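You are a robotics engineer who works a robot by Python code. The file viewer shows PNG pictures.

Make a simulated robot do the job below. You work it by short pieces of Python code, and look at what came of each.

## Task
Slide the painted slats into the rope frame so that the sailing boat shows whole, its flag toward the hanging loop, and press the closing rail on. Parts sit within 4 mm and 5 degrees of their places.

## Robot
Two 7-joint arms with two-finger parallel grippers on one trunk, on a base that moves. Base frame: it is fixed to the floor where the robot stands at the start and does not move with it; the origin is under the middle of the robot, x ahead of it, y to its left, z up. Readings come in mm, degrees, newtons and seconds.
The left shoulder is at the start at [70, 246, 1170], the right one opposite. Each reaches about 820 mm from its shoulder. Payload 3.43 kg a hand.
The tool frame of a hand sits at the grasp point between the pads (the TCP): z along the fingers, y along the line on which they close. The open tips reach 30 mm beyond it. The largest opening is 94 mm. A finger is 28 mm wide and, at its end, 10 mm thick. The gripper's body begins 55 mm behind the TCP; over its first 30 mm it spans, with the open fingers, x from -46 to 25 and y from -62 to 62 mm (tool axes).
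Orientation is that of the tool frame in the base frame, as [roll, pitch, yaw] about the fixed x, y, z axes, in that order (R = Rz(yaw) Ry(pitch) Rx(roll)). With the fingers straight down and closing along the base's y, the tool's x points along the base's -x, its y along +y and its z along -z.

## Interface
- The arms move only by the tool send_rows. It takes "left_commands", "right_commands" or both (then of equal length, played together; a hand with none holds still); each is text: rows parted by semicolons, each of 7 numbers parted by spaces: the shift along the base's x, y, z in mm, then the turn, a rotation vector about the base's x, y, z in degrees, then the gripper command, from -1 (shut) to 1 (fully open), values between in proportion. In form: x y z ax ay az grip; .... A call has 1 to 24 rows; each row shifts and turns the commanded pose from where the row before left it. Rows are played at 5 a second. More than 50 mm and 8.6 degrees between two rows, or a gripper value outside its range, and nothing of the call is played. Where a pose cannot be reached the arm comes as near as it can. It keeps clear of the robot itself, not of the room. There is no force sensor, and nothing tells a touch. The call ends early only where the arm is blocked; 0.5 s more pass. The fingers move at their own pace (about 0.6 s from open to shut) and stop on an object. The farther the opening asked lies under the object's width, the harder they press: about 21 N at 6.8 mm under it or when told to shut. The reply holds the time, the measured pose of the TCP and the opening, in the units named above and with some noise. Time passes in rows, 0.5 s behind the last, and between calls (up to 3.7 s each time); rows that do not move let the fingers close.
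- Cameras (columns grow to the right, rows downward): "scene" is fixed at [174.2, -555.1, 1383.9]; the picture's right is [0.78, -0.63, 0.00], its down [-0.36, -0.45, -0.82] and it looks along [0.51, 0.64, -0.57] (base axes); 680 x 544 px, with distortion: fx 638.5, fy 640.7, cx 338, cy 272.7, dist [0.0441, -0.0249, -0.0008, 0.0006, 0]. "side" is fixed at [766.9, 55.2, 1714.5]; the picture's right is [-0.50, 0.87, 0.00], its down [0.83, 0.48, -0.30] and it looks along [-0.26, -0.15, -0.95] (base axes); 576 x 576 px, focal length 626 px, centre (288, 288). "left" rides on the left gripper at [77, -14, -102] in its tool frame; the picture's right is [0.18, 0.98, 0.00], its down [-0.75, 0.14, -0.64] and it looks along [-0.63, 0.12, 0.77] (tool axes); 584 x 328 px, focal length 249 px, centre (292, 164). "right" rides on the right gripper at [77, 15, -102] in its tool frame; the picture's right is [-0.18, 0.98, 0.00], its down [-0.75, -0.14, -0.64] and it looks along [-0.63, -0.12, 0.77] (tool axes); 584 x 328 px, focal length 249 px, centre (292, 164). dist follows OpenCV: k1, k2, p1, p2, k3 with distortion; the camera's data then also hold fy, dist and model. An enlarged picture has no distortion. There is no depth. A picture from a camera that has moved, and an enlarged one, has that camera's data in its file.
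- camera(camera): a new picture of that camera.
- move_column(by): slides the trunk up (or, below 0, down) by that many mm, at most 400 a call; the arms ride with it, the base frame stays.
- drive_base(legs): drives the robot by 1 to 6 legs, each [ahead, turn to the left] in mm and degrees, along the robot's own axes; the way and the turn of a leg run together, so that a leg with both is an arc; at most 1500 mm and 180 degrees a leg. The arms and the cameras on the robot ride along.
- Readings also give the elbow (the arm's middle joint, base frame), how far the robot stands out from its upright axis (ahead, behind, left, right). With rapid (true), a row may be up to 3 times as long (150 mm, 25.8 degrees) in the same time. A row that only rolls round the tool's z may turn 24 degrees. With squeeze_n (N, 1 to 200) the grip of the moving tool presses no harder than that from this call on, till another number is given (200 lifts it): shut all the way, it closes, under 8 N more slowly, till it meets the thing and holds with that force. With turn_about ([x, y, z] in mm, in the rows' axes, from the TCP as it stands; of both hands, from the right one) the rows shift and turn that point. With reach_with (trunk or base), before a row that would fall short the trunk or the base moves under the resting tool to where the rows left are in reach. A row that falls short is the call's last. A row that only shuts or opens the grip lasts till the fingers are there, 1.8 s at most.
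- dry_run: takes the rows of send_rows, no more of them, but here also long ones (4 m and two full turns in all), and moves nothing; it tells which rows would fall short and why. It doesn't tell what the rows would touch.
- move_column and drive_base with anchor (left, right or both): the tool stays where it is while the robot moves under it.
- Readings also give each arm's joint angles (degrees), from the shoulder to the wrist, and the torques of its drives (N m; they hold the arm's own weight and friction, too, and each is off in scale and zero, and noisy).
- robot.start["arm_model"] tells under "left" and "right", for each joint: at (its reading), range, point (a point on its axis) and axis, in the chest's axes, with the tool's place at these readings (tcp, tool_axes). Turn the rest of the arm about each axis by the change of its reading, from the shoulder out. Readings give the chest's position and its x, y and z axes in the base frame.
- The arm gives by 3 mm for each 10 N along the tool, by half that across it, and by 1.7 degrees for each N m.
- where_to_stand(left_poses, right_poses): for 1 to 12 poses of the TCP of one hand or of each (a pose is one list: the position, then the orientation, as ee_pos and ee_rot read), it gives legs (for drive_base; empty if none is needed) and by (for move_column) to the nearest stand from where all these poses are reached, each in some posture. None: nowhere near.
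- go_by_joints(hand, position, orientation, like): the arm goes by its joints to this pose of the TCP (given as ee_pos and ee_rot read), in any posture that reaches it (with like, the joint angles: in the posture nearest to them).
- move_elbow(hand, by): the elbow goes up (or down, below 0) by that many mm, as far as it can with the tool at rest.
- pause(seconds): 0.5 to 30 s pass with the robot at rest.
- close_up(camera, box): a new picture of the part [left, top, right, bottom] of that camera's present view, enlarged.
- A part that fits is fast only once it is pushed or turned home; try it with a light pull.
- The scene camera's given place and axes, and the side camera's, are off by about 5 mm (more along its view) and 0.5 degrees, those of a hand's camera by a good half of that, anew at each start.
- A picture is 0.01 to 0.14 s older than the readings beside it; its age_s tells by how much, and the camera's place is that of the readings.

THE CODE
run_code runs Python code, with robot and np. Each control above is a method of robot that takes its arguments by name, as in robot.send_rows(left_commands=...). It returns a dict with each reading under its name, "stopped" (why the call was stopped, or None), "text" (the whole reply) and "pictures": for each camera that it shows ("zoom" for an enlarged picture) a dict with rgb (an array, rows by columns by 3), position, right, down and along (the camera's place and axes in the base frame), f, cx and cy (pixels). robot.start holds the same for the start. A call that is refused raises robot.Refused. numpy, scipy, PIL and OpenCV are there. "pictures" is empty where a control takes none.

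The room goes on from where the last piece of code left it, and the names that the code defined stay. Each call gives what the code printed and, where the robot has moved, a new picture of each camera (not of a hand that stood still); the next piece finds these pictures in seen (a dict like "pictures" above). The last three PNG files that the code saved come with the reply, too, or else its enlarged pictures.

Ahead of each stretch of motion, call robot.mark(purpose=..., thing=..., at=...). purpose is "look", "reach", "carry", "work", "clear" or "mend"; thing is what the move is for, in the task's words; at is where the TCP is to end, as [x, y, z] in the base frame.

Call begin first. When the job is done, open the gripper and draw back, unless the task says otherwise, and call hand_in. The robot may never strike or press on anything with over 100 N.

Request:
begin()

```text
The code runs in /workdir/runs/start0.
time_s: 0.0
left_ee_pos: [491.0, 171.1, 1113.1]
left_ee_rot: [-179.9, 0.0, -180.0]
left_grip_width: 93.9
left_joint angles: [158.8, 9.7, 19.3, 100.2, 3.5, -74.8, 44.0]
left_joint torques: [13.13, -1.89, 1.38, -5.74, -0.04, -0.1, 0.23]
left_elbow: [200.3, 285.3, 1426.2]
right_ee_pos: [366.0, -213.7, 1087.4]
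right_ee_rot: [179.8, 0.2, -179.9]
right_grip_width: 94.0
right_joint angles: [169.6, 43.5, 26.1, 130.8, -24.4, -81.3, 71.0]
right_joint torques: [7.26, -4.25, 4.76, -5.28, 0.08, -0.01, 0.03]
right_elbow: [136.1, -436.5, 1381.8]
trunk travel left (down, up): [-750.0, 90.0]
robot x, y, heading: [-0.7, -0.4, -0.1]
stands out: [550.0, 272.0, 348.0, 513.0]
chest position: [-1.1, -0.5, 1169.7]
chest axes: [[1.0, 0.0, -0.0001], [0.0, 1.0, 0.0001], [0.0001, -0.0001, 1.0]]
at 0 s; pictures: scene, right, left, side
```

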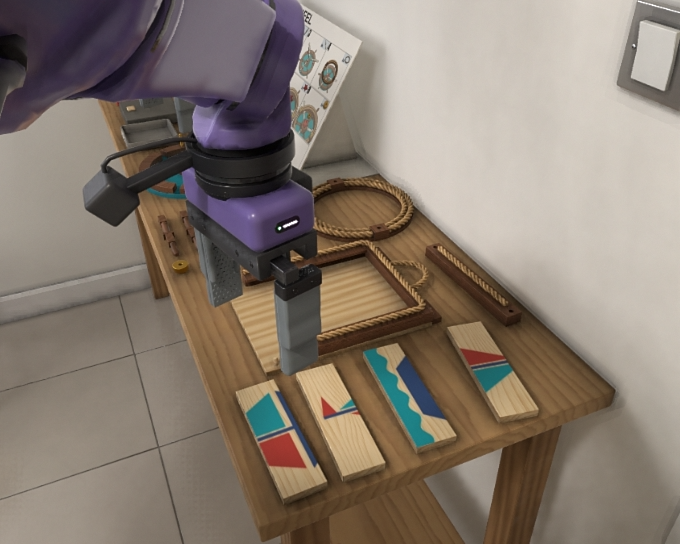

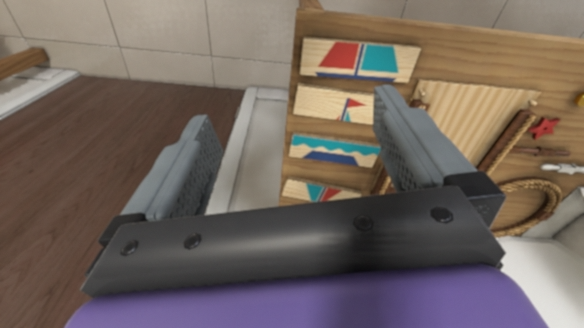

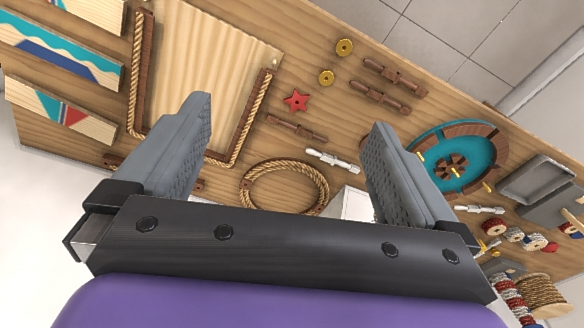

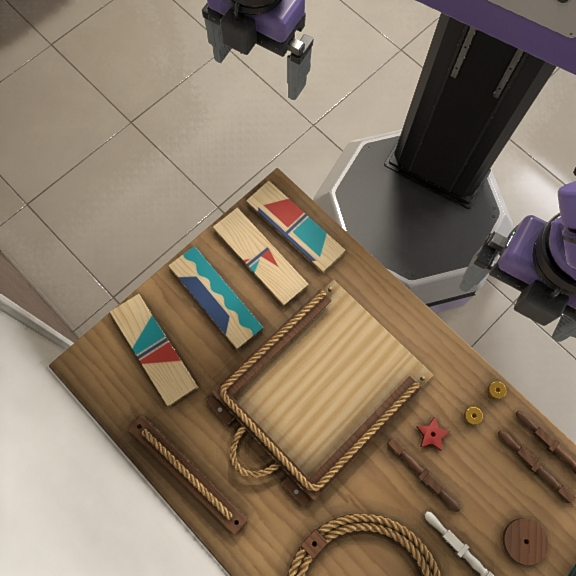

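```python
print(robot.start.keys())
print(robot.start['arm_model'])
from PIL import Image
import cv2
def save(p,name):
    Image.fromarray(p['rgb']).save(name)
def zoom(cam,box,name=None):
    r=robot.close_up(camera=cam,box=box)
    p=r['pictures']['zoom']
    if name: save(p,name)
    print({k:v for k,v in p.items() if k!='rgb'},p['rgb'].shape)
    return p
for k,p in robot.start['pictures'].items():
    print(k,{kk:v for kk,v in p.items() if kk!='rgb'})
z1=zoom('side',[100,160,360,420],'z1.png')
z2=zoom('side',[190,270,450,530],'z2.png')
z3=zoom('scene',[220,220,560,520],'z3.png')
```

```text
dict_keys(['stopped', 'text', 'time_s', 'left_ee_pos', 'left_ee_rot', 'left_grip_width', 'left_joint angles', 'left_joint torques', 'left_elbow', 'right_ee_pos', 'right_ee_rot', 'right_grip_width', 'right_joint angles', 'right_joint torques', 'right_elbow', 'trunk travel left (down, up)', 'robot x, y, heading', 'stands out', 'chest position', 'chest axes', 'pictures', 'arm_model'])
{'left': {'at': [158.84, 9.7, 19.29, 100.18, 3.5, -74.78, 43.98], 'range': [[-66.0, 170.0], [-23.0, 147.0], [-147.0, 147.0], [2.0, 144.0], [-164.0, 164.0], [-164.0, 164.0], [-172.0, 172.0]], 'point': [[69.9, 177.1, 0.1], [69.9, 246.3, 0.1], [100.8, 261.0, 79.9], [199.6, 285.5, 257.7], [302.8, 251.2, 235.2], [490.0, 171.5, 133.6], [490.1, 171.5, 78.6]], 'axis': [[0.0, -1.0, 0.0001], [-0.9326, 0.0, 0.3609], [-0.3557, -0.1686, -0.9193], [0.2508, 0.9303, -0.2676], [-0.8233, 0.3504, 0.4466], [-0.6016, -0.6231, 0.4999], [-0.0005, 0.0, 1.0]], 'slides': [False, False, False, False, False, False, False], 'tcp': [490.1, 171.5, -56.4], 'tool_axes': [[-1.0, 0.0001, -0.0005], [0.0001, 1.0, 0.0], [0.0005, 0.0, -1.0]]}, 'right': {'at': [169.6, 43.55, 26.11, 130.76, -24.37, -81.27, 71.04], 'range': [[-66.0, 170.0], [-23.0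, 147.0], [-147.0, 147.0], [2.0, 144.0], [-164.0, 164.0], [-164.0, 164.0], [-172.0, 172.0]], 'point': [[69.9, -177.0, 0.1], [69.9, -246.2, 0.1], [81.2, -306.1, 62.0], [135.5, -436.2, 210.6], [223.5, -371.5, 190.4], [365.7, -214.3, 108.0], [365.8, -214.2, 53.0]], 'axis': [[0.0, -1.0, 0.0001], [0.9836, 0.0, -0.1804], [0.1308, -0.6889, 0.713], [-0.3213, 0.6509, 0.6878], [0.625, 0.6914, -0.3624], [0.8202, -0.2796, -0.4991], [0.0016, 0.001, -1.0]], 'slides': [False, False, False, False, False, False, False], 'tcp': [366.0, -214.1, -82.0], 'tool_axes': [[-1.0, -0.0016, -0.0016], [-0.0016, 1.0, 0.001], [0.0016, 0.001, -1.0]]}}
scene {'position': array([ 174.2, -555.1, 1383.9]), 'right': array([ 0.7786, -0.6275,  0.    ]), 'down': array([-0.36  , -0.4467, -0.8191]), 'along': array([ 0.514 ,  0.6377, -0.5737]), 'f': 638.5, 'cx': 338.0, 'cy': 272.7, 'fy': 640.7, 'dist': array([ 0.0441, -0.0249, -0.0008,  0.0006,  0.    ]), 'model': 'radial', 'age_s': 0.061}
right {'position': array([ 287.4, -199.6, 1189.5]), 'right': array([0.1829, 0.9831, 0.002 ]), 'down': array([ 0.7532, -0.1414,  0.6424]), 'along': array([ 0.6318, -0.116 , -0.7664]), 'f': 249.2, 'cx': 292.0, 'cy': 164.0, 'age_s': 0.038}
left {'position': array([ 411.9,  156.4, 1215.8]), 'right': array([-0.1837,  0.983 , -0.0015]), 'down': array([0.7526, 0.1415, 0.6431]), 'along': array([ 0.6324,  0.1169, -0.7658]), 'f': 249.2, 'cx': 292.0, 'cy': 164.0, 'age_s': 0.03}
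side {'position': array([ 766.9,   55.2, 1714.5]), 'right': array([-0.5005,  0.8657,  0.    ]), 'down': array([ 0.8264,  0.4778, -0.298 ]), 'along': array([-0.258 , -0.1492, -0.9546]), 'f': 625.8, 'cx': 288.0, 'cy': 288.0, 'age_s': 0.052}
{'position': array([ 766.9,   55.2, 1714.5]), 'right': array([-0.5005,  0.8657,  0.    ]), 'down': array([ 0.8264,  0.4778, -0.298 ]), 'along': array([-0.258 , -0.1492, -0.9546]), 'f': 1386.3, 'cx': 416.5, 'cy': 283.6, 'age_s': 0.052} (576, 576, 3)
{'position': array([ 766.9,   55.2, 1714.5]), 'right': array([-0.5005,  0.8657,  0.    ]), 'down': array([ 0.8264,  0.4778, -0.298 ]), 'along': array([-0.258 , -0.1492, -0.9546]), 'f': 1386.3, 'cx': 217.1, 'cy': 39.9, 'age_s': 0.052} (576, 576, 3)
{'position': array([ 174.2, -555.1, 1383.9]), 'right': array([ 0.7786, -0.6275,  0.    ]), 'down': array([-0.36  , -0.4467, -0.8191]), 'along': array([ 0.514 ,  0.6377, -0.5737]), 'f': 1170.0, 'cx': 245.6, 'cy': 96.0, 'age_s': 0.061} (545, 680, 3)
at 0 s; pictures: z1.png, z2.png, z3.png
```

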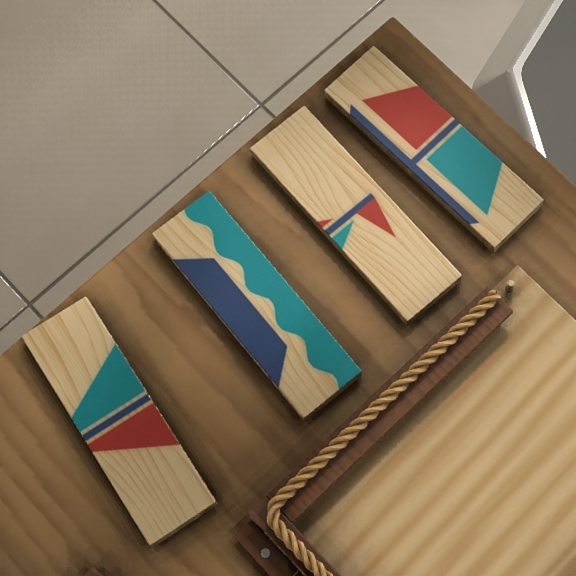

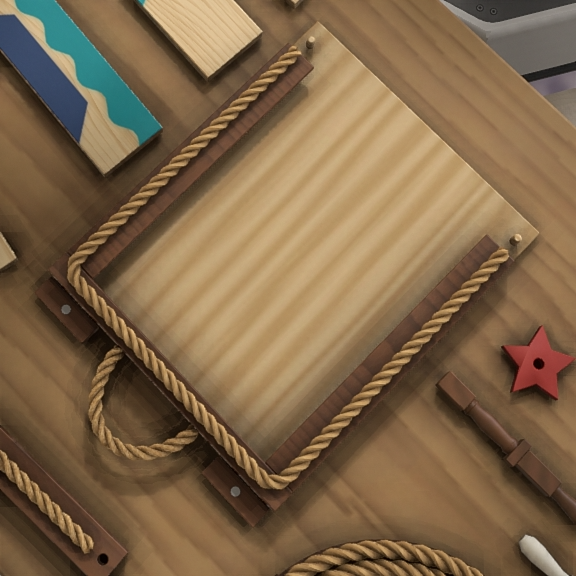

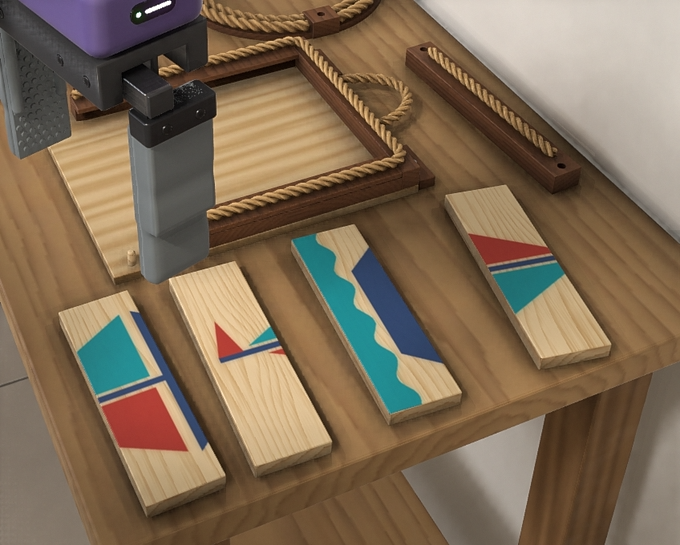

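```python
Z={}
Z['a']=zoom('side',[285,265,381,361],'z1.png')
Z['b']=zoom('side',[360,335,456,431],'z2.png')
Z['c']=zoom('side',[120,405,260,545],'z3.png')
```

```text
{'position': array([ 766.9,   55.2, 1714.5]), 'right': array([-0.5005,  0.8657,  0.    ]), 'down': array([ 0.8264,  0.4778, -0.298 ]), 'along': array([-0.258 , -0.1492, -0.9546]), 'f': 3754.6, 'cx': 18.0, 'cy': 138.0, 'age_s': 0.052} (576, 576, 3)
{'position': array([ 766.9,   55.2, 1714.5]), 'right': array([-0.5005,  0.8657,  0.    ]), 'down': array([ 0.8264,  0.4778, -0.298 ]), 'along': array([-0.258 , -0.1492, -0.9546]), 'f': 3754.6, 'cx': -432.0, 'cy': -282.0, 'age_s': 0.052} (576, 576, 3)
{'position': array([ 766.9,   55.2, 1714.5]), 'right': array([-0.5005,  0.8657,  0.    ]), 'down': array([ 0.8264,  0.4778, -0.298 ]), 'along': array([-0.258 , -0.1492, -0.9546]), 'f': 2574.6, 'cx': 691.2, 'cy': -481.4, 'age_s': 0.052} (576, 576, 3)
at 0 s; pictures: z1.png, z2.png, z3.png
```

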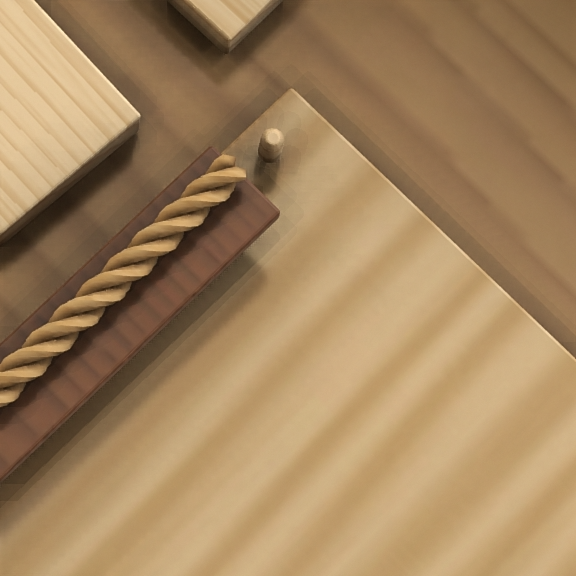

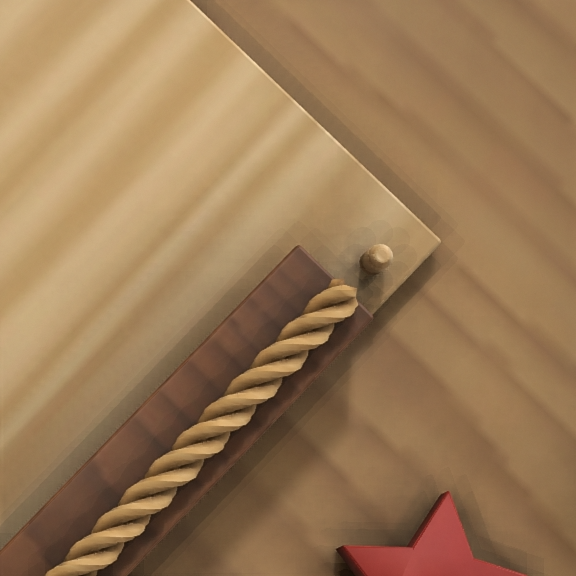

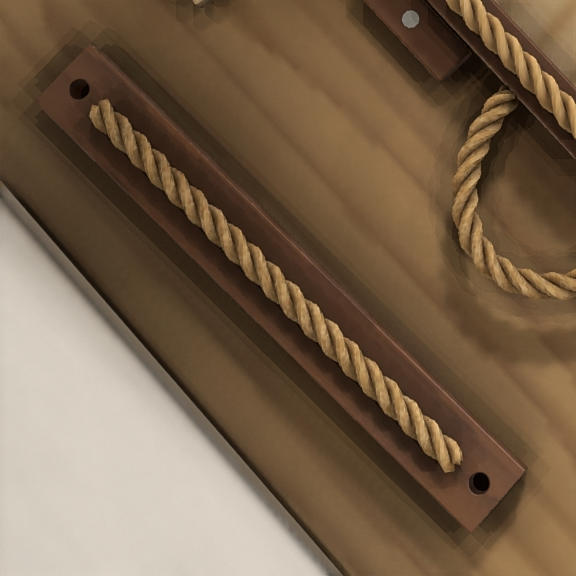

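```python
Z['d']=zoom('scene',[225,260,365,380],'z1.png')
Z['e']=zoom('scene',[330,230,460,350],'z2.png')
Z['f']=zoom('scene',[415,235,535,335],'z3.png')
```

```text
{'position': array([ 174.2, -555.1, 1383.9]), 'right': array([ 0.7786, -0.6275,  0.    ]), 'down': array([-0.36  , -0.4467, -0.8191]), 'along': array([ 0.514 ,  0.6377, -0.5737]), 'f': 2913.4, 'cx': 535.8, 'cy': 57.8, 'age_s': 0.061} (545, 680, 3)
{'position': array([ 174.2, -555.1, 1383.9]), 'right': array([ 0.7786, -0.6275,  0.    ]), 'down': array([-0.36  , -0.4467, -0.8191]), 'along': array([ 0.514 ,  0.6377, -0.5737]), 'f': 2911.4, 'cx': 80.7, 'cy': 194.0, 'age_s': 0.061} (545, 680, 3)
{'position': array([ 174.2, -555.1, 1383.9]), 'right': array([ 0.7786, -0.6275,  0.    ]), 'down': array([-0.36  , -0.4467, -0.8191]), 'along': array([ 0.514 ,  0.6377, -0.5737]), 'f': 3498.9, 'cx': -408.3, 'cy': 205.4, 'age_s': 0.061} (545, 680, 3)
at 0 s; pictures: z1.png, z2.png, z3.png
```

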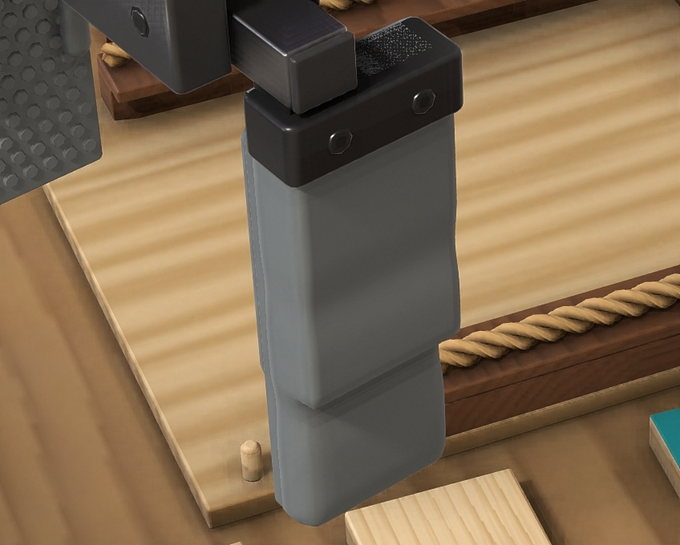

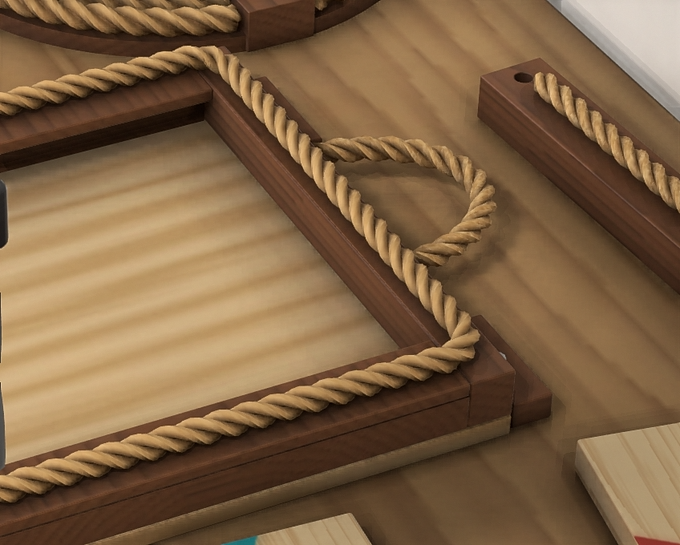

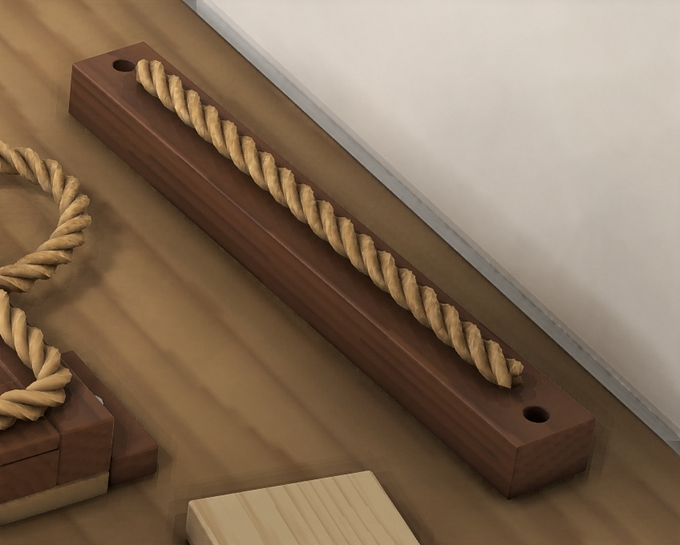

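```python
Z['g']=zoom('side',[240,172,352,284],'z1.png')
Z['h']=zoom('side',[205,200,317,312],'z2.png')
Z['i']=zoom('side',[160,242,272,354],'z3.png')
```

```text
{'position': array([ 766.9,   55.2, 1714.5]), 'right': array([-0.5005,  0.8657,  0.    ]), 'down': array([ 0.8264,  0.4778, -0.298 ]), 'along': array([-0.258 , -0.1492, -0.9546]), 'f': 3218.2, 'cx': 246.9, 'cy': 596.6, 'age_s': 0.052} (576, 576, 3)
{'position': array([ 766.9,   55.2, 1714.5]), 'right': array([-0.5005,  0.8657,  0.    ]), 'down': array([ 0.8264,  0.4778, -0.298 ]), 'along': array([-0.258 , -0.1492, -0.9546]), 'f': 3218.2, 'cx': 426.9, 'cy': 452.6, 'age_s': 0.052} (576, 576, 3)
{'position': array([ 766.9,   55.2, 1714.5]), 'right': array([-0.5005,  0.8657,  0.    ]), 'down': array([ 0.8264,  0.4778, -0.298 ]), 'along': array([-0.258 , -0.1492, -0.9546]), 'f': 3218.2, 'cx': 658.3, 'cy': 236.6, 'age_s': 0.052} (576, 576, 3)
at 0 s; pictures: z1.png, z2.png, z3.png
```

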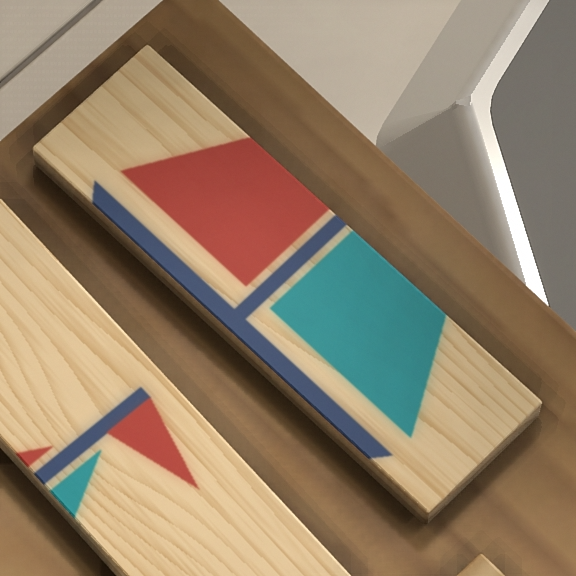

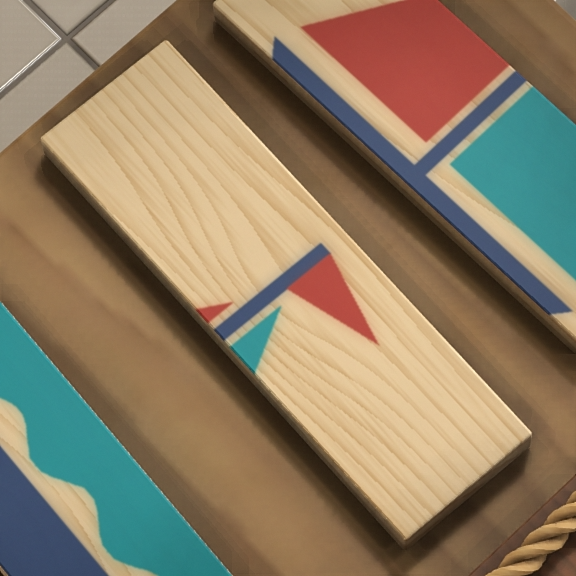

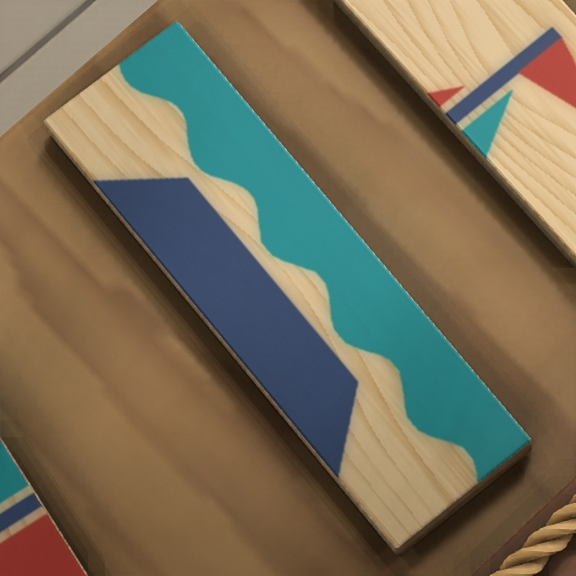

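```python
Z['j']=zoom('scene',[225,355,405,510],'z1.png')
Z['k']=zoom('scene',[355,315,545,460],'z2.png')
Z['l']=zoom('side',[100,288,224,412],'z3.png')
```

```text
{'position': array([ 174.2, -555.1, 1383.9]), 'right': array([ 0.7786, -0.6275,  0.    ]), 'down': array([-0.36  , -0.4467, -0.8191]), 'along': array([ 0.514 ,  0.6377, -0.5737]), 'f': 2268.5, 'cx': 421.5, 'cy': -291.2, 'age_s': 0.061} (545, 680, 3)
{'position': array([ 174.2, -555.1, 1383.9]), 'right': array([ 0.7786, -0.6275,  0.    ]), 'down': array([-0.36  , -0.4467, -0.8191]), 'along': array([ 0.514 ,  0.6377, -0.5737]), 'f': 2296.6, 'cx': -61.0, 'cy': -137.6, 'age_s': 0.061} (545, 680, 3)
{'position': array([ 766.9,   55.2, 1714.5]), 'right': array([-0.5005,  0.8657,  0.    ]), 'down': array([ 0.8264,  0.4778, -0.298 ]), 'along': array([-0.258 , -0.1492, -0.9546]), 'f': 2906.8, 'cx': 873.3, 'cy': 0.0, 'age_s': 0.052} (576, 576, 3)
at 0 s; pictures: z1.png, z2.png, z3.png
```

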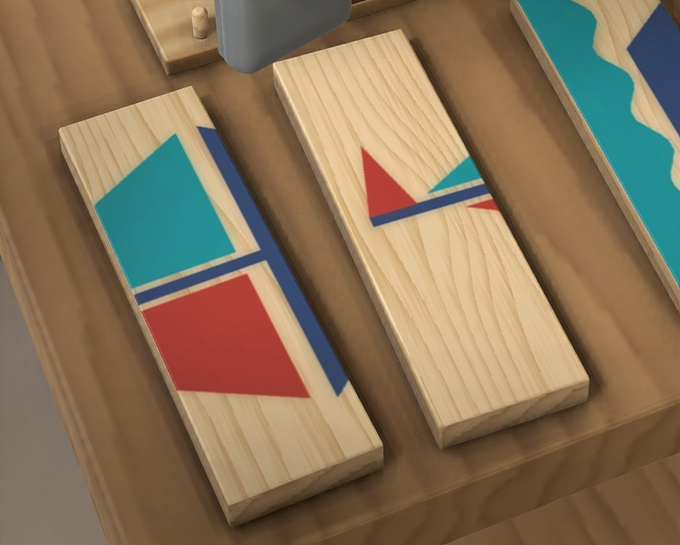

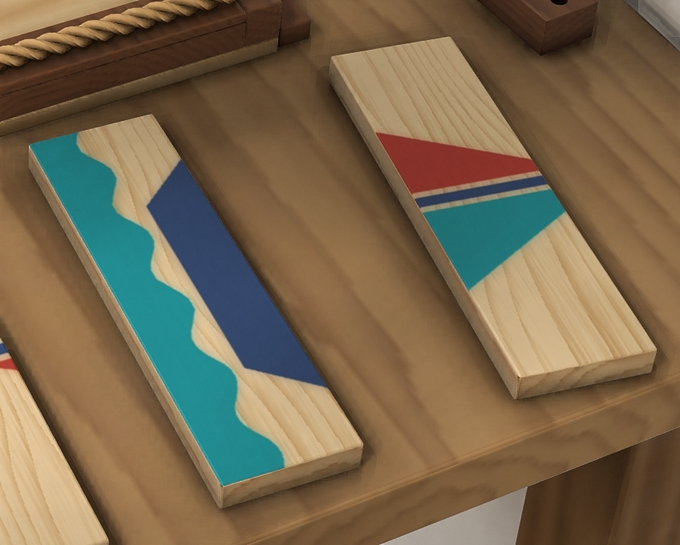

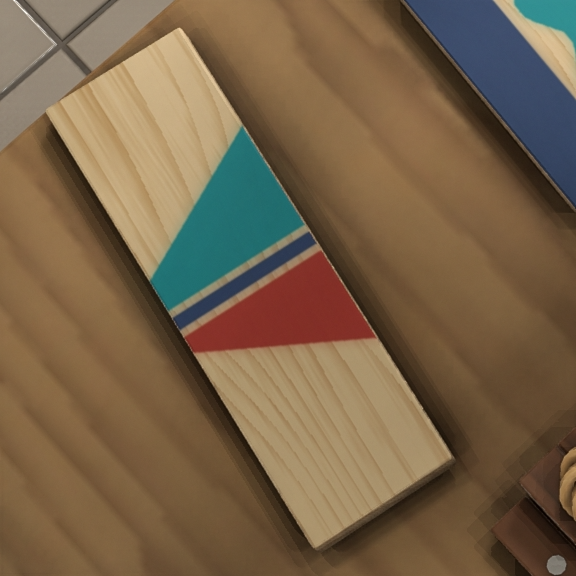

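```python
from scipy.spatial.transform import Rotation as Rot
from scipy.optimize import least_squares
np.set_printoptions(precision=2,suppress=True,linewidth=150)
def ray(p,uv):
    d=p['along']+p['right']*(uv[0]-p['cx'])/p['f']+p['down']*(uv[1]-p['cy'])/p['f']
    return np.array(p['position'],float),d/np.linalg.norm(d)
def tri(*obs):
    A=np.zeros((3,3));b=np.zeros(3);rs=[ray(p,uv) for p,uv in obs]
    for o,d in rs:
        M=np.eye(3)-np.outer(d,d);A+=M;b+=M@o
    X=np.linalg.solve(A,b)
    return X,[np.linalg.norm(np.cross(X-o,d)) for o,d in rs]
def onz(p,uv,z):
    o,d=ray(p,uv);return o+d*(z-o[2])/d[2]
def proj(p,X):
    v=np.array(X,float)-p['position']
    w=v@p['along']
    return np.stack([p['cx']+p['f']*(v@p['right'])/w,p['cy']+p['f']*(v@p['down'])/w],-1)
# corners: (-x,-y),(+x,-y),(+x,+y),(-x,+y)
C={
'L':[(('g',(149,44)),('j',(228,505))),(('g',(33,148)),('j',(383,445))),(('g',(429,513)),('j',(192,86))),(('g',(542,404)),('j',(59,129)))],
'F':[(('h',(167,40)),('j',(440,427))),(('h',(41,139)),('j',(590,381))),(('h',(405,540)),('j',(402,29))),(('h',(532,435)),('j',(274,63)))],
'H':[(('i',(178,21)),('k',(221,486))),(('i',(44,121)),('k',(362,445))),(('i',(396,549)),('k',(152,114))),(('i',(531,440)),('k',(29,144)))],
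'U':[(('l',(182,28)),('k',(518,376))),(('l',(46,109)),('k',(656,351))),(('l',(316,549)),('k',(450,37))),(('l',(455,460)),('k',(330,57)))],
'R':[(('c',(94,46)),('f',(518,447))),(('c',(38,100)),('f',(596,418))),(('c',(473,531)),('f',(143,42))),(('c',(526,472)),('f',(72,64)))],
'holes':[(('c',(79,89)),('f',(536,414))),(('c',(479,483)),('f',(124,66)))],
'peg':[(('a',(272,136)),('d',(251,443)))],
'board':[(('a',(292,89)),('d',(207,512)))],
}
P={}
for k,v in C.items():
    P[k]=[]
    for a,b in v:
        X,e=tri((Z[a[0]],a[1]),(Z[b[0]],b[1]));P[k].append(X)
        print(k,X,np.round(e,1))
    P[k]=np.array(P[k])
    if len(v)==4:
        q=P[k];print('  c',q.mean(0),'w',np.linalg.norm(q[1]-q[0]),np.linalg.norm(q[2]-q[3]),'l',np.linalg.norm(q[2]-q[1]),np.linalg.norm(q[3]-q[0]),'yaw',np.degrees(np.arctan2(-(q[2]+q[3]-q[0]-q[1])[0],(q[2]+q[3]-q[0]-q[1])[1])))
```

```text
L [ 385.24 -201.74  815.91] [1.2 1.2]
L [ 433.17 -214.22  816.38] [0.8 0.8]
L [474.82 -52.12 814.77] [0.5 0.5]
L [427.6  -39.74 813.81] [0.5 0.5]
  c [ 430.21 -126.95  815.22] w 49.53022144749484 48.820706030699085 l 167.36849576959315 167.45828801840054 yaw -14.53364539233253
F [ 450.44 -220.04  816.54] [0.8 0.8]
F [ 497.08 -235.87  816.46] [0.6 0.6]
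F [550.23 -77.38 816.14] [0.1 0.1]
F [503.99 -61.54 815.32] [0.3 0.3]
  c [ 500.43 -148.71  816.12] w 49.253118068298996 48.880991550078626 l 167.15694511554236 167.30196327783614 yaw -18.602845343897418
H [ 538.02 -242.66  817.9 ] [0.1 0.1]
H [ 584.22 -259.42  818.22] [0.3 0.3]
H [ 641.52 -102.5   817.42] [0.6 0.6]
H [595.19 -85.85 817.04] [0.3 0.3]
  c [ 589.74 -172.61  817.65] w 49.14262590831987 49.22718022330858 l 167.05334118099853 166.90767389780083 yaw -20.044996903691153
U [ 644.21 -272.19  819.37] [0.3 0.3]
U [ 688.09 -294.05  819.77] [0.8 0.8]
U [ 761.04 -143.39  819.01] [0.9 0.9]
U [ 717.   -121.63  817.86] [0.7 0.7]
  c [ 702.58 -207.82  819.  ] w 49.02695953316729 49.13587993926421 l 167.39427052753675 167.23720813798064 yaw -25.820361703627572
R [ 790.51 -165.04  825.64] [0.5 0.5]
R [ 814.65 -170.84  826.59] [0.9 0.9]
R [856.6   27.47 825.71] [1.4 1.4]
R [832.74  33.1  824.7 ] [1.6 1.6]
  c [823.62 -68.83 825.66] w 24.840843648733888 24.53796990471054 l 202.69863176543046 202.5845169001384 yaw -11.987613893128295
holes [ 804.37 -160.51  826.65] [1.4 1.4]
holes [843.07  21.78 825.52] [1.7 1.7]
peg [494.39 -29.7  824.17] [0.2 0.2]
board [476.66 -32.61 810.39] [0.1 0.1]
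at 0 s; pictures: none, as the robot has not moved
```

```python
Z['m']=zoom('right',[280,0,560,157],'z1.png')
Z['n']=zoom('left',[110,0,330,124],'z2.png')
Z['o']=zoom('right',[400,70,560,160],'z3.png')
```

```text
{'position': array([ 287.4, -199.6, 1189.5]), 'right': array([0.18, 0.98, 0.  ]), 'down': array([ 0.75, -0.14,  0.64]), 'along': array([ 0.63, -0.12, -0.77]), 'f': 519.9, 'cx': 25.0, 'cy': 342.1, 'age_s': 0.038} (328, 584, 3)
{'position': array([ 411.9,  156.4, 1215.8]), 'right': array([-0.18,  0.98, -0.  ]), 'down': array([0.75, 0.14, 0.64]), 'along': array([ 0.63,  0.12, -0.77]), 'f': 659.3, 'cx': 482.5, 'cy': 433.8, 'age_s': 0.03} (328, 584, 3)
{'position': array([ 287.4, -199.6, 1189.5]), 'right': array([0.18, 0.98, 0.  ]), 'down': array([ 0.75, -0.14,  0.64]), 'along': array([ 0.63, -0.12, -0.77]), 'f': 908.4, 'cx': -393.2, 'cy': 342.6, 'age_s': 0.038} (328, 584, 3)
at 0 s; pictures: z1.png, z2.png, z3.png
```

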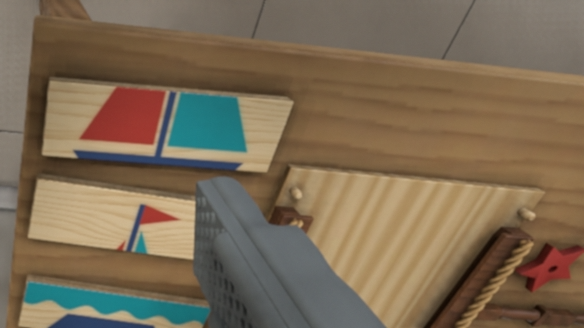

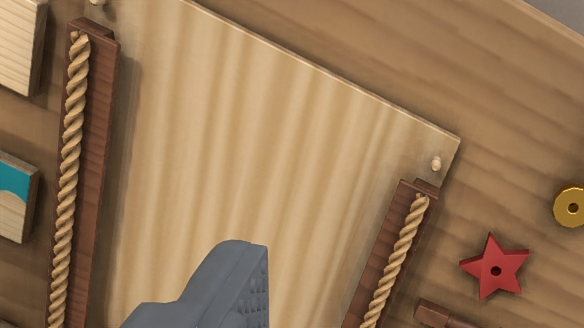

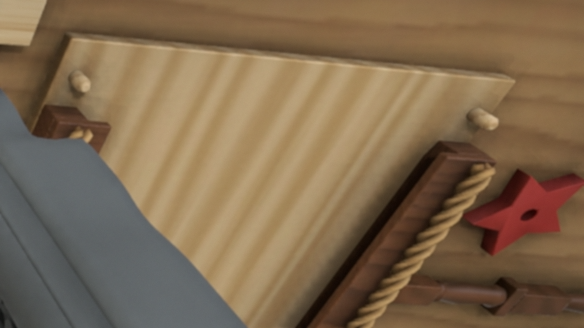

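```python
Z['p']=zoom('side',[195,355,291,451],'z1.png')
Z['q']=zoom('side',[255,425,351,521],'z2.png')
Z['r']=zoom('left',[120,0,180,34],'z3.png')
```

```text
{'position': array([ 766.9,   55.2, 1714.5]), 'right': array([-0.5 ,  0.87,  0.  ]), 'down': array([ 0.83,  0.48, -0.3 ]), 'along': array([-0.26, -0.15, -0.95]), 'f': 3754.6, 'cx': 558.0, 'cy': -402.0, 'age_s': 0.052} (576, 576, 3)
{'position': array([ 766.9,   55.2, 1714.5]), 'right': array([-0.5 ,  0.87,  0.  ]), 'down': array([ 0.83,  0.48, -0.3 ]), 'along': array([-0.26, -0.15, -0.95]), 'f': 3754.6, 'cx': 198.0, 'cy': -822.0, 'age_s': 0.052} (576, 576, 3)
{'position': array([ 411.9,  156.4, 1215.8]), 'right': array([-0.18,  0.98, -0.  ]), 'down': array([0.75, 0.14, 0.64]), 'along': array([ 0.63,  0.12, -0.77]), 'f': 2404.5, 'cx': 1661.9, 'cy': 1582.1, 'age_s': 0.03} (328, 584, 3)
at 0 s; pictures: z1.png, z2.png, z3.png
```

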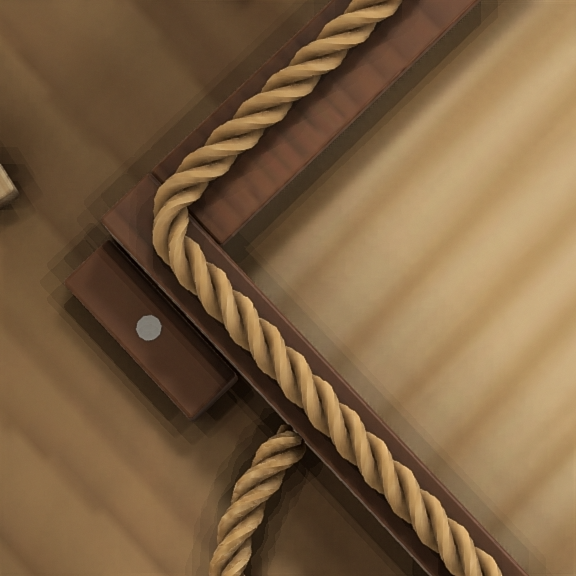

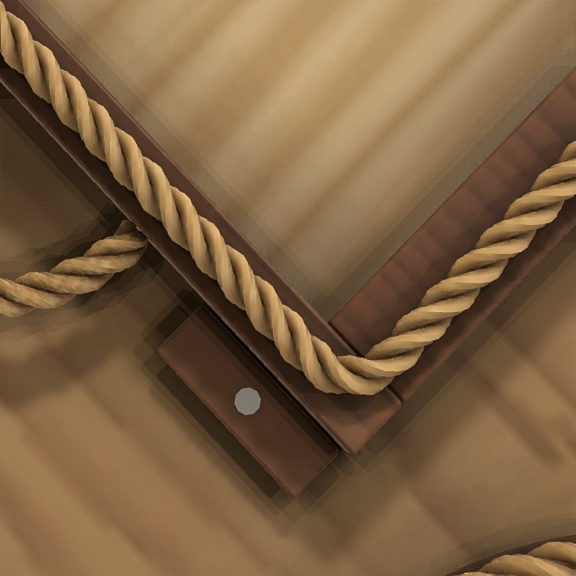

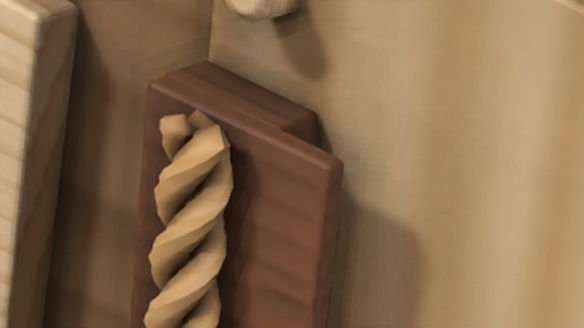

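```python
CAM={}
for k in 'abcghilpq':CAM[k]='side'
for k in 'defjk':CAM[k]='scene'
for k in 'mo':CAM[k]='right'
for k in 'nr':CAM[k]='left'
par=dict(z0=806,tb=6,W=101,Lb=245,ur=25,zt=24,vl=77,vw=85,zl=18,uh=229,up=13,vp=93,zp=20,fx=499,fy=66,fa=-13,
 sl=167.5,sw=49.3,st=10,Lx=430,Ly=-127,La=-14.5,Fx=500,Fy=-149,Fa=-18.6,Hx=590,Hy=-173,Ha=-20,Ux=702,Uy=-208,Ua=-26,
 Rx=824,Ry=-69,Ra=-12,rl=202,rw=24,rt=18,rh=93)
def loc(x,y,a,u,v,z):
    c,s=np.cos(np.radians(a)),np.sin(np.radians(a));return np.array([x+c*u-s*v,y+s*u+c*v,z])
def FP(u,v,z):
    return lambda q: loc(q['fx'],q['fy'],q['fa'],eval(u,{},q),eval(v,{},q),q['z0']+eval(z,{},q))
sg=[(-1,-1),(1,-1),(1,1),(-1,1)]
def SP(k,i,top=1):
    if k=='R': return lambda q: loc(q['Rx'],q['Ry'],q['Ra'],sg[i][0]*q['rw']/2,sg[i][1]*q['rl']/2,q['z0']+top*q['rt'])
    return lambda q: loc(q[k+'x'],q[k+'y'],q[k+'a'],sg[i][0]*q['sw']/2,sg[i][1]*q['sl']/2,q['z0']+top*q['st'])
def HP(s): return lambda q: loc(q['Rx'],q['Ry'],q['Ra'],0,s*q['rh'],q['z0']+q['rt'])
OBS=[]
for k in 'LFHUR':
    for i,pr in enumerate(C[k]):
        for im,uv in pr: OBS.append((im,uv,SP(k,i)))
for s,pr in zip((-1,1),C['holes']):
    for im,uv in pr: OBS.append((im,uv,HP(s)))
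OBS+=[('j',(231,528),SP('L',0,0)),('j',(383,469),SP('L',1,0)),('j',(442,449),SP('F',0,0)),('j',(589,402),SP('F',1,0)),
('k',(222,508),SP('H',0,0)),('k',(360,467),SP('H',1,0)),('k',(516,400),SP('U',0,0)),('k',(652,373),SP('U',1,0)),
('f',(510,500),SP('R',0,0)),('f',(587,470),SP('R',1,0)),('f',(69,113),SP('R',3,0)),
('a',(292,89),FP('0','-W','tb')),('a',(272,136),FP('up','-vp','zp')),('a',(213,146),FP('ur','-W','zt')),('a',(280,212),FP('ur','-vl','zt')),
('b',(441,240),FP('0','W','tb')),('b',(380,255),FP('up','vp','zp')),('b',(299,244),FP('ur','vl','zt')),('b',(373,315),FP('ur','W','zt')),
('p',(102,220),FP('Lb','-W','zt')),('p',(153,173),FP('uh','-W','zt')),('p',(222,243),FP('uh','-vl','zt')),
('q',(353,454),FP('Lb','W','zt')),('q',(402,403),FP('uh','W','zt')),('q',(329,322),FP('uh','vl','zt')),
('e',(515,374),FP('Lb','-W','zt')),('e',(510,433),FP('Lb','-W','0')),('e',(511,416),FP('Lb','-W','tb')),('e',(470,383),FP('uh','-W','zt')),('e',(468,427),FP('uh','-W','tb')),
('e',(210,85),FP('uh','vl','zt')),('e',(210,102),FP('uh','vl','zl')),('e',(205,120),FP('uh','vw','tb')),
('d',(207,512),FP('0','-W','tb')),('d',(210,528),FP('0','-W','0')),('d',(251,443),FP('up','-vp','zp')),('d',(252,477),FP('up','-vp','tb')),('d',(114,120),FP('ur','vw','tb')),
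('n',(460,140),FP('0','W','tb')),('n',(401,180),FP('ur','vl','zt')),('n',(437,196),FP('ur','W','zt')),
('r',(149,81),FP('ur','-W','zt')),('r',(344,163),FP('ur','-vl','zt')),('r',(208,61),FP('ur','-W','tb')),('r',(318,113),FP('ur','-vw','tb')),
('o',(68,38),FP('0','-W','tb')),('o',(515,80),FP('0','W','tb')),('o',(493,124),FP('up','vp','zp')),('o',(82,87),FP('up','-vp','zp')),
('m',(49,80),SP('L',0)),('m',(42,156),SP('L',1)),('m',(267,172),SP('L',2)),('m',(294,100),SP('L',3)),('m',(37,178),SP('F',0)),('m',(28,238),SP('F',1)),
]
def adj(p,d):
    R=Rot.from_rotvec(np.radians(d[3:])).as_matrix()
    q=dict(p);q['position']=p['position']+d[:3]
    for k in('right','down','along'):q[k]=R@p[k]
    return q
cams=['side','scene','right','left']
sig={'side':[4,4,7,.4,.4,.4],'scene':[5,5,5,.4,.4,.4],'right':[2.2,2.2,2.2,.3,.3,.3],'left':[2.2,2.2,2.2,.3,.3,.3]}
keys=list(par)
def unpack(x): return dict(zip(keys,x[:len(keys)])),{c:x[len(keys)+6*i:len(keys)+6*i+6] for i,c in enumerate(cams)}
def res(x):
    q,D=unpack(x);r=[]
    for im,uv,f in OBS: r+=list((proj(adj(Z[im],D[CAM[im]]),f(q))-uv)/1.5)
    for c in cams:r+=list(D[c]/sig[c])
    return np.array(r)
s=least_squares(res,np.r_[[par[k] for k in keys],np.zeros(24)],loss='soft_l1')
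Q,D=unpack(s.x);cov=np.linalg.inv(s.jac.T@s.jac)
for i,k in enumerate(keys):print(k,round(Q[k],2),'+-',round(cov[i,i]**.5,2),end='; ')
print();print(D)
r=res(s.x)[:2*len(OBS)].reshape(-1,2)*1.5
print('rms',r.std());print([(OBS[i][0],OBS[i][1],r[i].round(1)) for i in range(len(OBS)) if np.abs(r[i]).max()>2.2])
```

```text
z0 800.13 +- 3.69; tb 7.33 +- 0.44; W 101.82 +- 0.65; Lb 247.22 +- 1.57; ur 29.96 +- 0.36; zt 24.92 +- 0.62; vl 78.1 +- 0.52; vw 86.84 +- 0.61; zl 19.93 +- 0.76; uh 231.24 +- 1.47; up 16.23 +- 0.33; vp 93.99 +- 0.63; zp 19.81 +- 0.63; fx 500.46 +- 2.3; fy 67.74 +- 2.23; fa -15.47 +- 0.22; sl 167.97 +- 1.05; sw 49.49 +- 0.36; st 10.81 +- 0.32; Lx 426.43 +- 2.2; Ly -124.77 +- 1.91; La -14.57 +- 0.25; Fx 497.17 +- 2.25; Fy -146.72 +- 1.95; Fa -18.61 +- 0.25; Hx 587.17 +- 2.44; Hy -170.88 +- 2.06; Ha -19.99 +- 0.26; Ux 700.87 +- 2.82; Uy -206.69 +- 2.31; Ua -25.76 +- 0.26; Rx 822.84 +- 3.34; Ry -67.25 +- 2.45; Ra -11.9 +- 0.24; rl 204.07 +- 1.34; rw 25.19 +- 0.39; rt 17.36 +- 0.37; rh 93.66 +- 0.66; 
{'side': array([-0.44, -0.97, -1.04,  0.29,  0.14,  0.2 ]), 'scene': array([-3.62, -0.57,  2.61,  0.1 ,  0.56, -0.36]), 'right': array([ 1.71,  0.14,  0.3 , -0.12, -0.14,  0.32]), 'left': array([-0.68,  0.25, -0.68,  0.27,  0.15, -0.19])}
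rms 1.4206331610462395
[('c', (94, 46), array([-3.3, -1.2])), ('b', (380, 255), array([2.7, 0.3])), ('e', (515, 374), array([ 0.7, -3. ])), ('e', (210, 85), array([2.7, 5.2])), ('e', (210, 102), array([2.5, 0. ])), ('e', (205, 120), array([-3.8, -0.8])), ('r', (344, 163), array([-13.3,   2.6])), ('o', (68, 38), array([ 2.4, -0.2]))]
at 0 s; pictures: none, as the robot has not moved
```

```python
def ortho(p,x0,y0,a,ur,vr,z,sc=3):
    us=np.arange(ur[1],ur[0],-1/sc);vs=np.arange(vr[1],vr[0],-1/sc)
    U,V=np.meshgrid(us,vs,indexing='ij');c,s_=np.cos(np.radians(a)),np.sin(np.radians(a))
    X=np.stack([x0+c*U-s_*V,y0+s_*U+c*V,np.full_like(U,z)],-1)
    uv=proj(p,X)-0.5
    return cv2.remap(p['rgb'],uv[...,0].astype('f4'),uv[...,1].astype('f4'),cv2.INTER_CUBIC)
zz=zoom('side',[40,120,470,550])
im=ortho(adj(zz,D['side']),Q['fx'],Q['fy'],Q['fa'],(-120,420),(-350,250),Q['z0']+11,1.5)
Image.fromarray(im).save('z1.png')
zb=zoom('side',[290,100,576,386],'z2.png')
def topose(k,z,yaw): return [Q[k+'x'],Q[k+'y'],z,180,0,yaw]
poses=[topose(k,831,Q[k+'a']+90) for k in 'FULHR']+[list(loc(Q['fx'],Q['fy'],Q['fa'],u,0,840))+[180,0,Q['fa']+90] for u in (0,200)]
print(robot.where_to_stand(right_poses=poses)['text'])
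poses2=[p[:5]+[p[5]-180] for p in poses]
print(robot.where_to_stand(right_poses=poses2)['text'])
for uv in [(360,138),(330,160),(315,198),(335,240),(400,132),(510,235),(505,255),(460,305)]:
    print(uv,[onz(robot.start['pictures']['side'],uv,z)[:2] for z in (100,200,300)])
```

```text
{'position': array([ 766.9,   55.2, 1714.5]), 'right': array([-0.5 ,  0.87,  0.  ]), 'down': array([ 0.83,  0.48, -0.3 ]), 'along': array([-0.26, -0.15, -0.95]), 'f': 838.2, 'cx': 332.2, 'cy': 225.0, 'age_s': 0.052} (576, 576, 3)
{'position': array([ 766.9,   55.2, 1714.5]), 'right': array([-0.5 ,  0.87,  0.  ]), 'down': array([ 0.83,  0.48, -0.3 ]), 'along': array([-0.26, -0.15, -0.95]), 'f': 1260.3, 'cx': -4.0, 'cy': 378.6, 'age_s': 0.052} (576, 576, 3)
legs: [[0.0, 53.1], [375.0, 0.0], [0.0, -53.1]]
by: -300.0
legs: [[0.0, 53.1], [375.0, 0.0], [0.0, -53.1]]
by: -300.0
(360, 138) [array([-172.12, -244.83]), array([-113.96, -226.25]), array([ -55.8 , -207.66])]
(330, 160) [array([ -65.28, -285.94]), array([ -13.73, -264.81]), array([  37.81, -243.68])]
(315, 198) [array([  61.34, -264.54]), array([ 105.04, -244.74]), array([ 148.75, -224.93])]
(335, 240) [array([ 144.88, -154.17]), array([ 183.4, -141.2]), array([ 221.93, -128.24])]
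(400, 132) [array([-248.37, -152.72]), array([-185.48, -139.84]), array([-122.6 , -126.97])]
(510, 235) [array([-111.33,  259.21]), array([-56.93, 246.58]), array([ -2.54, 233.94])]
(505, 255) [array([-50.13, 271.51]), array([  0.48, 258.11]), array([ 51.08, 244.71])]
(460, 305) [array([141.17, 225.78]), array([179.92, 215.22]), array([218.68, 204.65])]
at 0 s; pictures: scene, side, z1.png, z2.png
```

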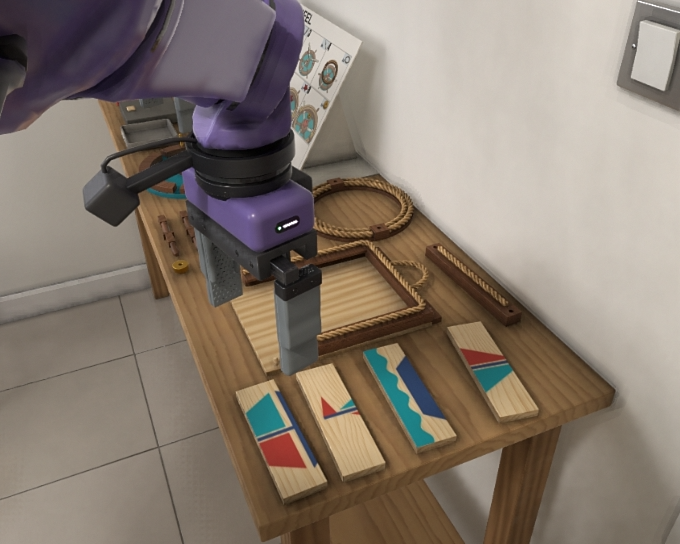

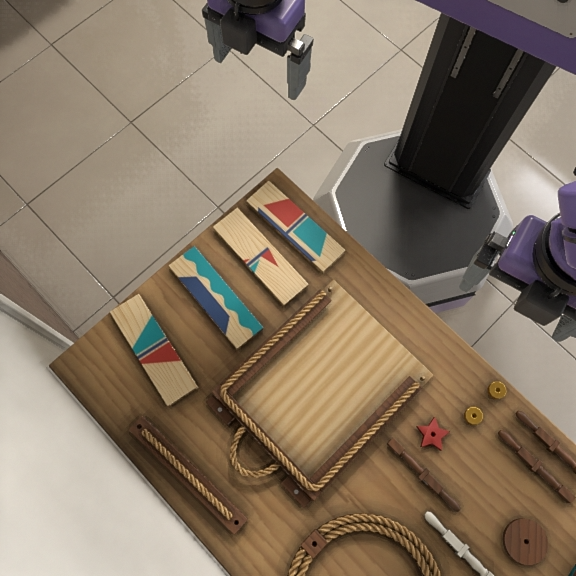

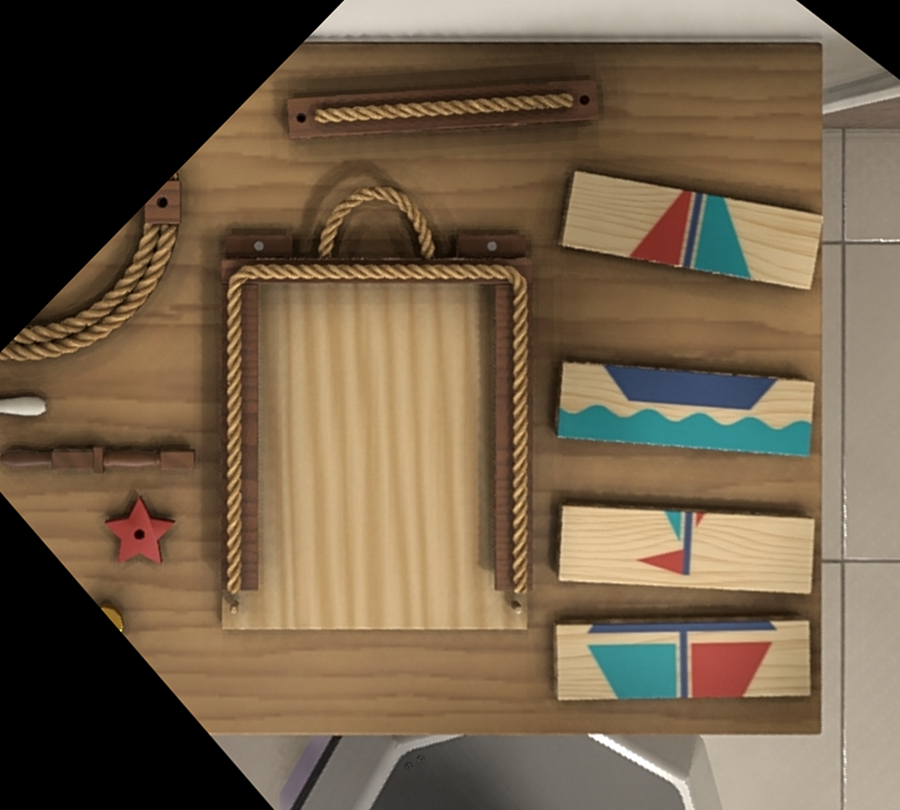

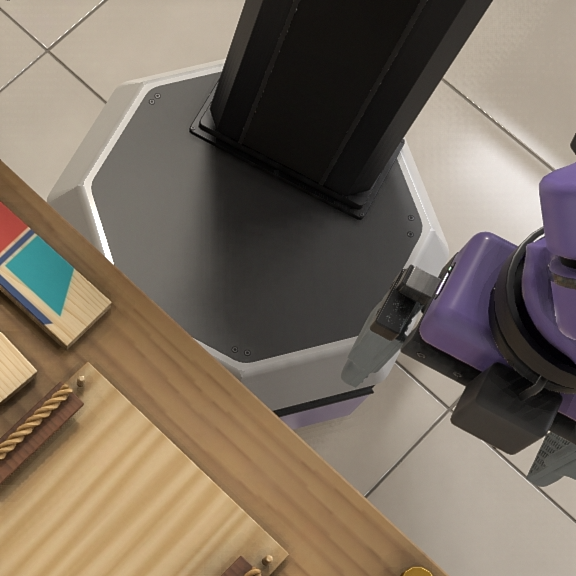

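```python
Z['s']=zoom('side',[0,270,130,400],'z1.png')
Z['t']=zoom('scene',[70,120,400,385],'z2.png')
Z['u']=zoom('side',[195,0,325,130],'z3.png')
```

```text
{'position': array([ 766.9,   55.2, 1714.5]), 'right': array([-0.5 ,  0.87,  0.  ]), 'down': array([ 0.83,  0.48, -0.3 ]), 'along': array([-0.26, -0.15, -0.95]), 'f': 2772.6, 'cx': 1276.1, 'cy': 79.8, 'age_s': 0.052} (576, 576, 3)
{'position': array([ 174.2, -555.1, 1383.9]), 'right': array([ 0.78, -0.63,  0.  ]), 'down': array([-0.36, -0.45, -0.82]), 'along': array([ 0.51,  0.64, -0.57]), 'f': 1321.7, 'cx': 551.4, 'cy': 313.8, 'age_s': 0.061} (545, 680, 3)
{'position': array([ 766.9,   55.2, 1714.5]), 'right': array([-0.5 ,  0.87,  0.  ]), 'down': array([ 0.83,  0.48, -0.3 ]), 'along': array([-0.26, -0.15, -0.95]), 'f': 2772.6, 'cx': 412.1, 'cy': 1276.1, 'age_s': 0.052} (576, 576, 3)
at 0 s; pictures: z1.png, z2.png, z3.png
```

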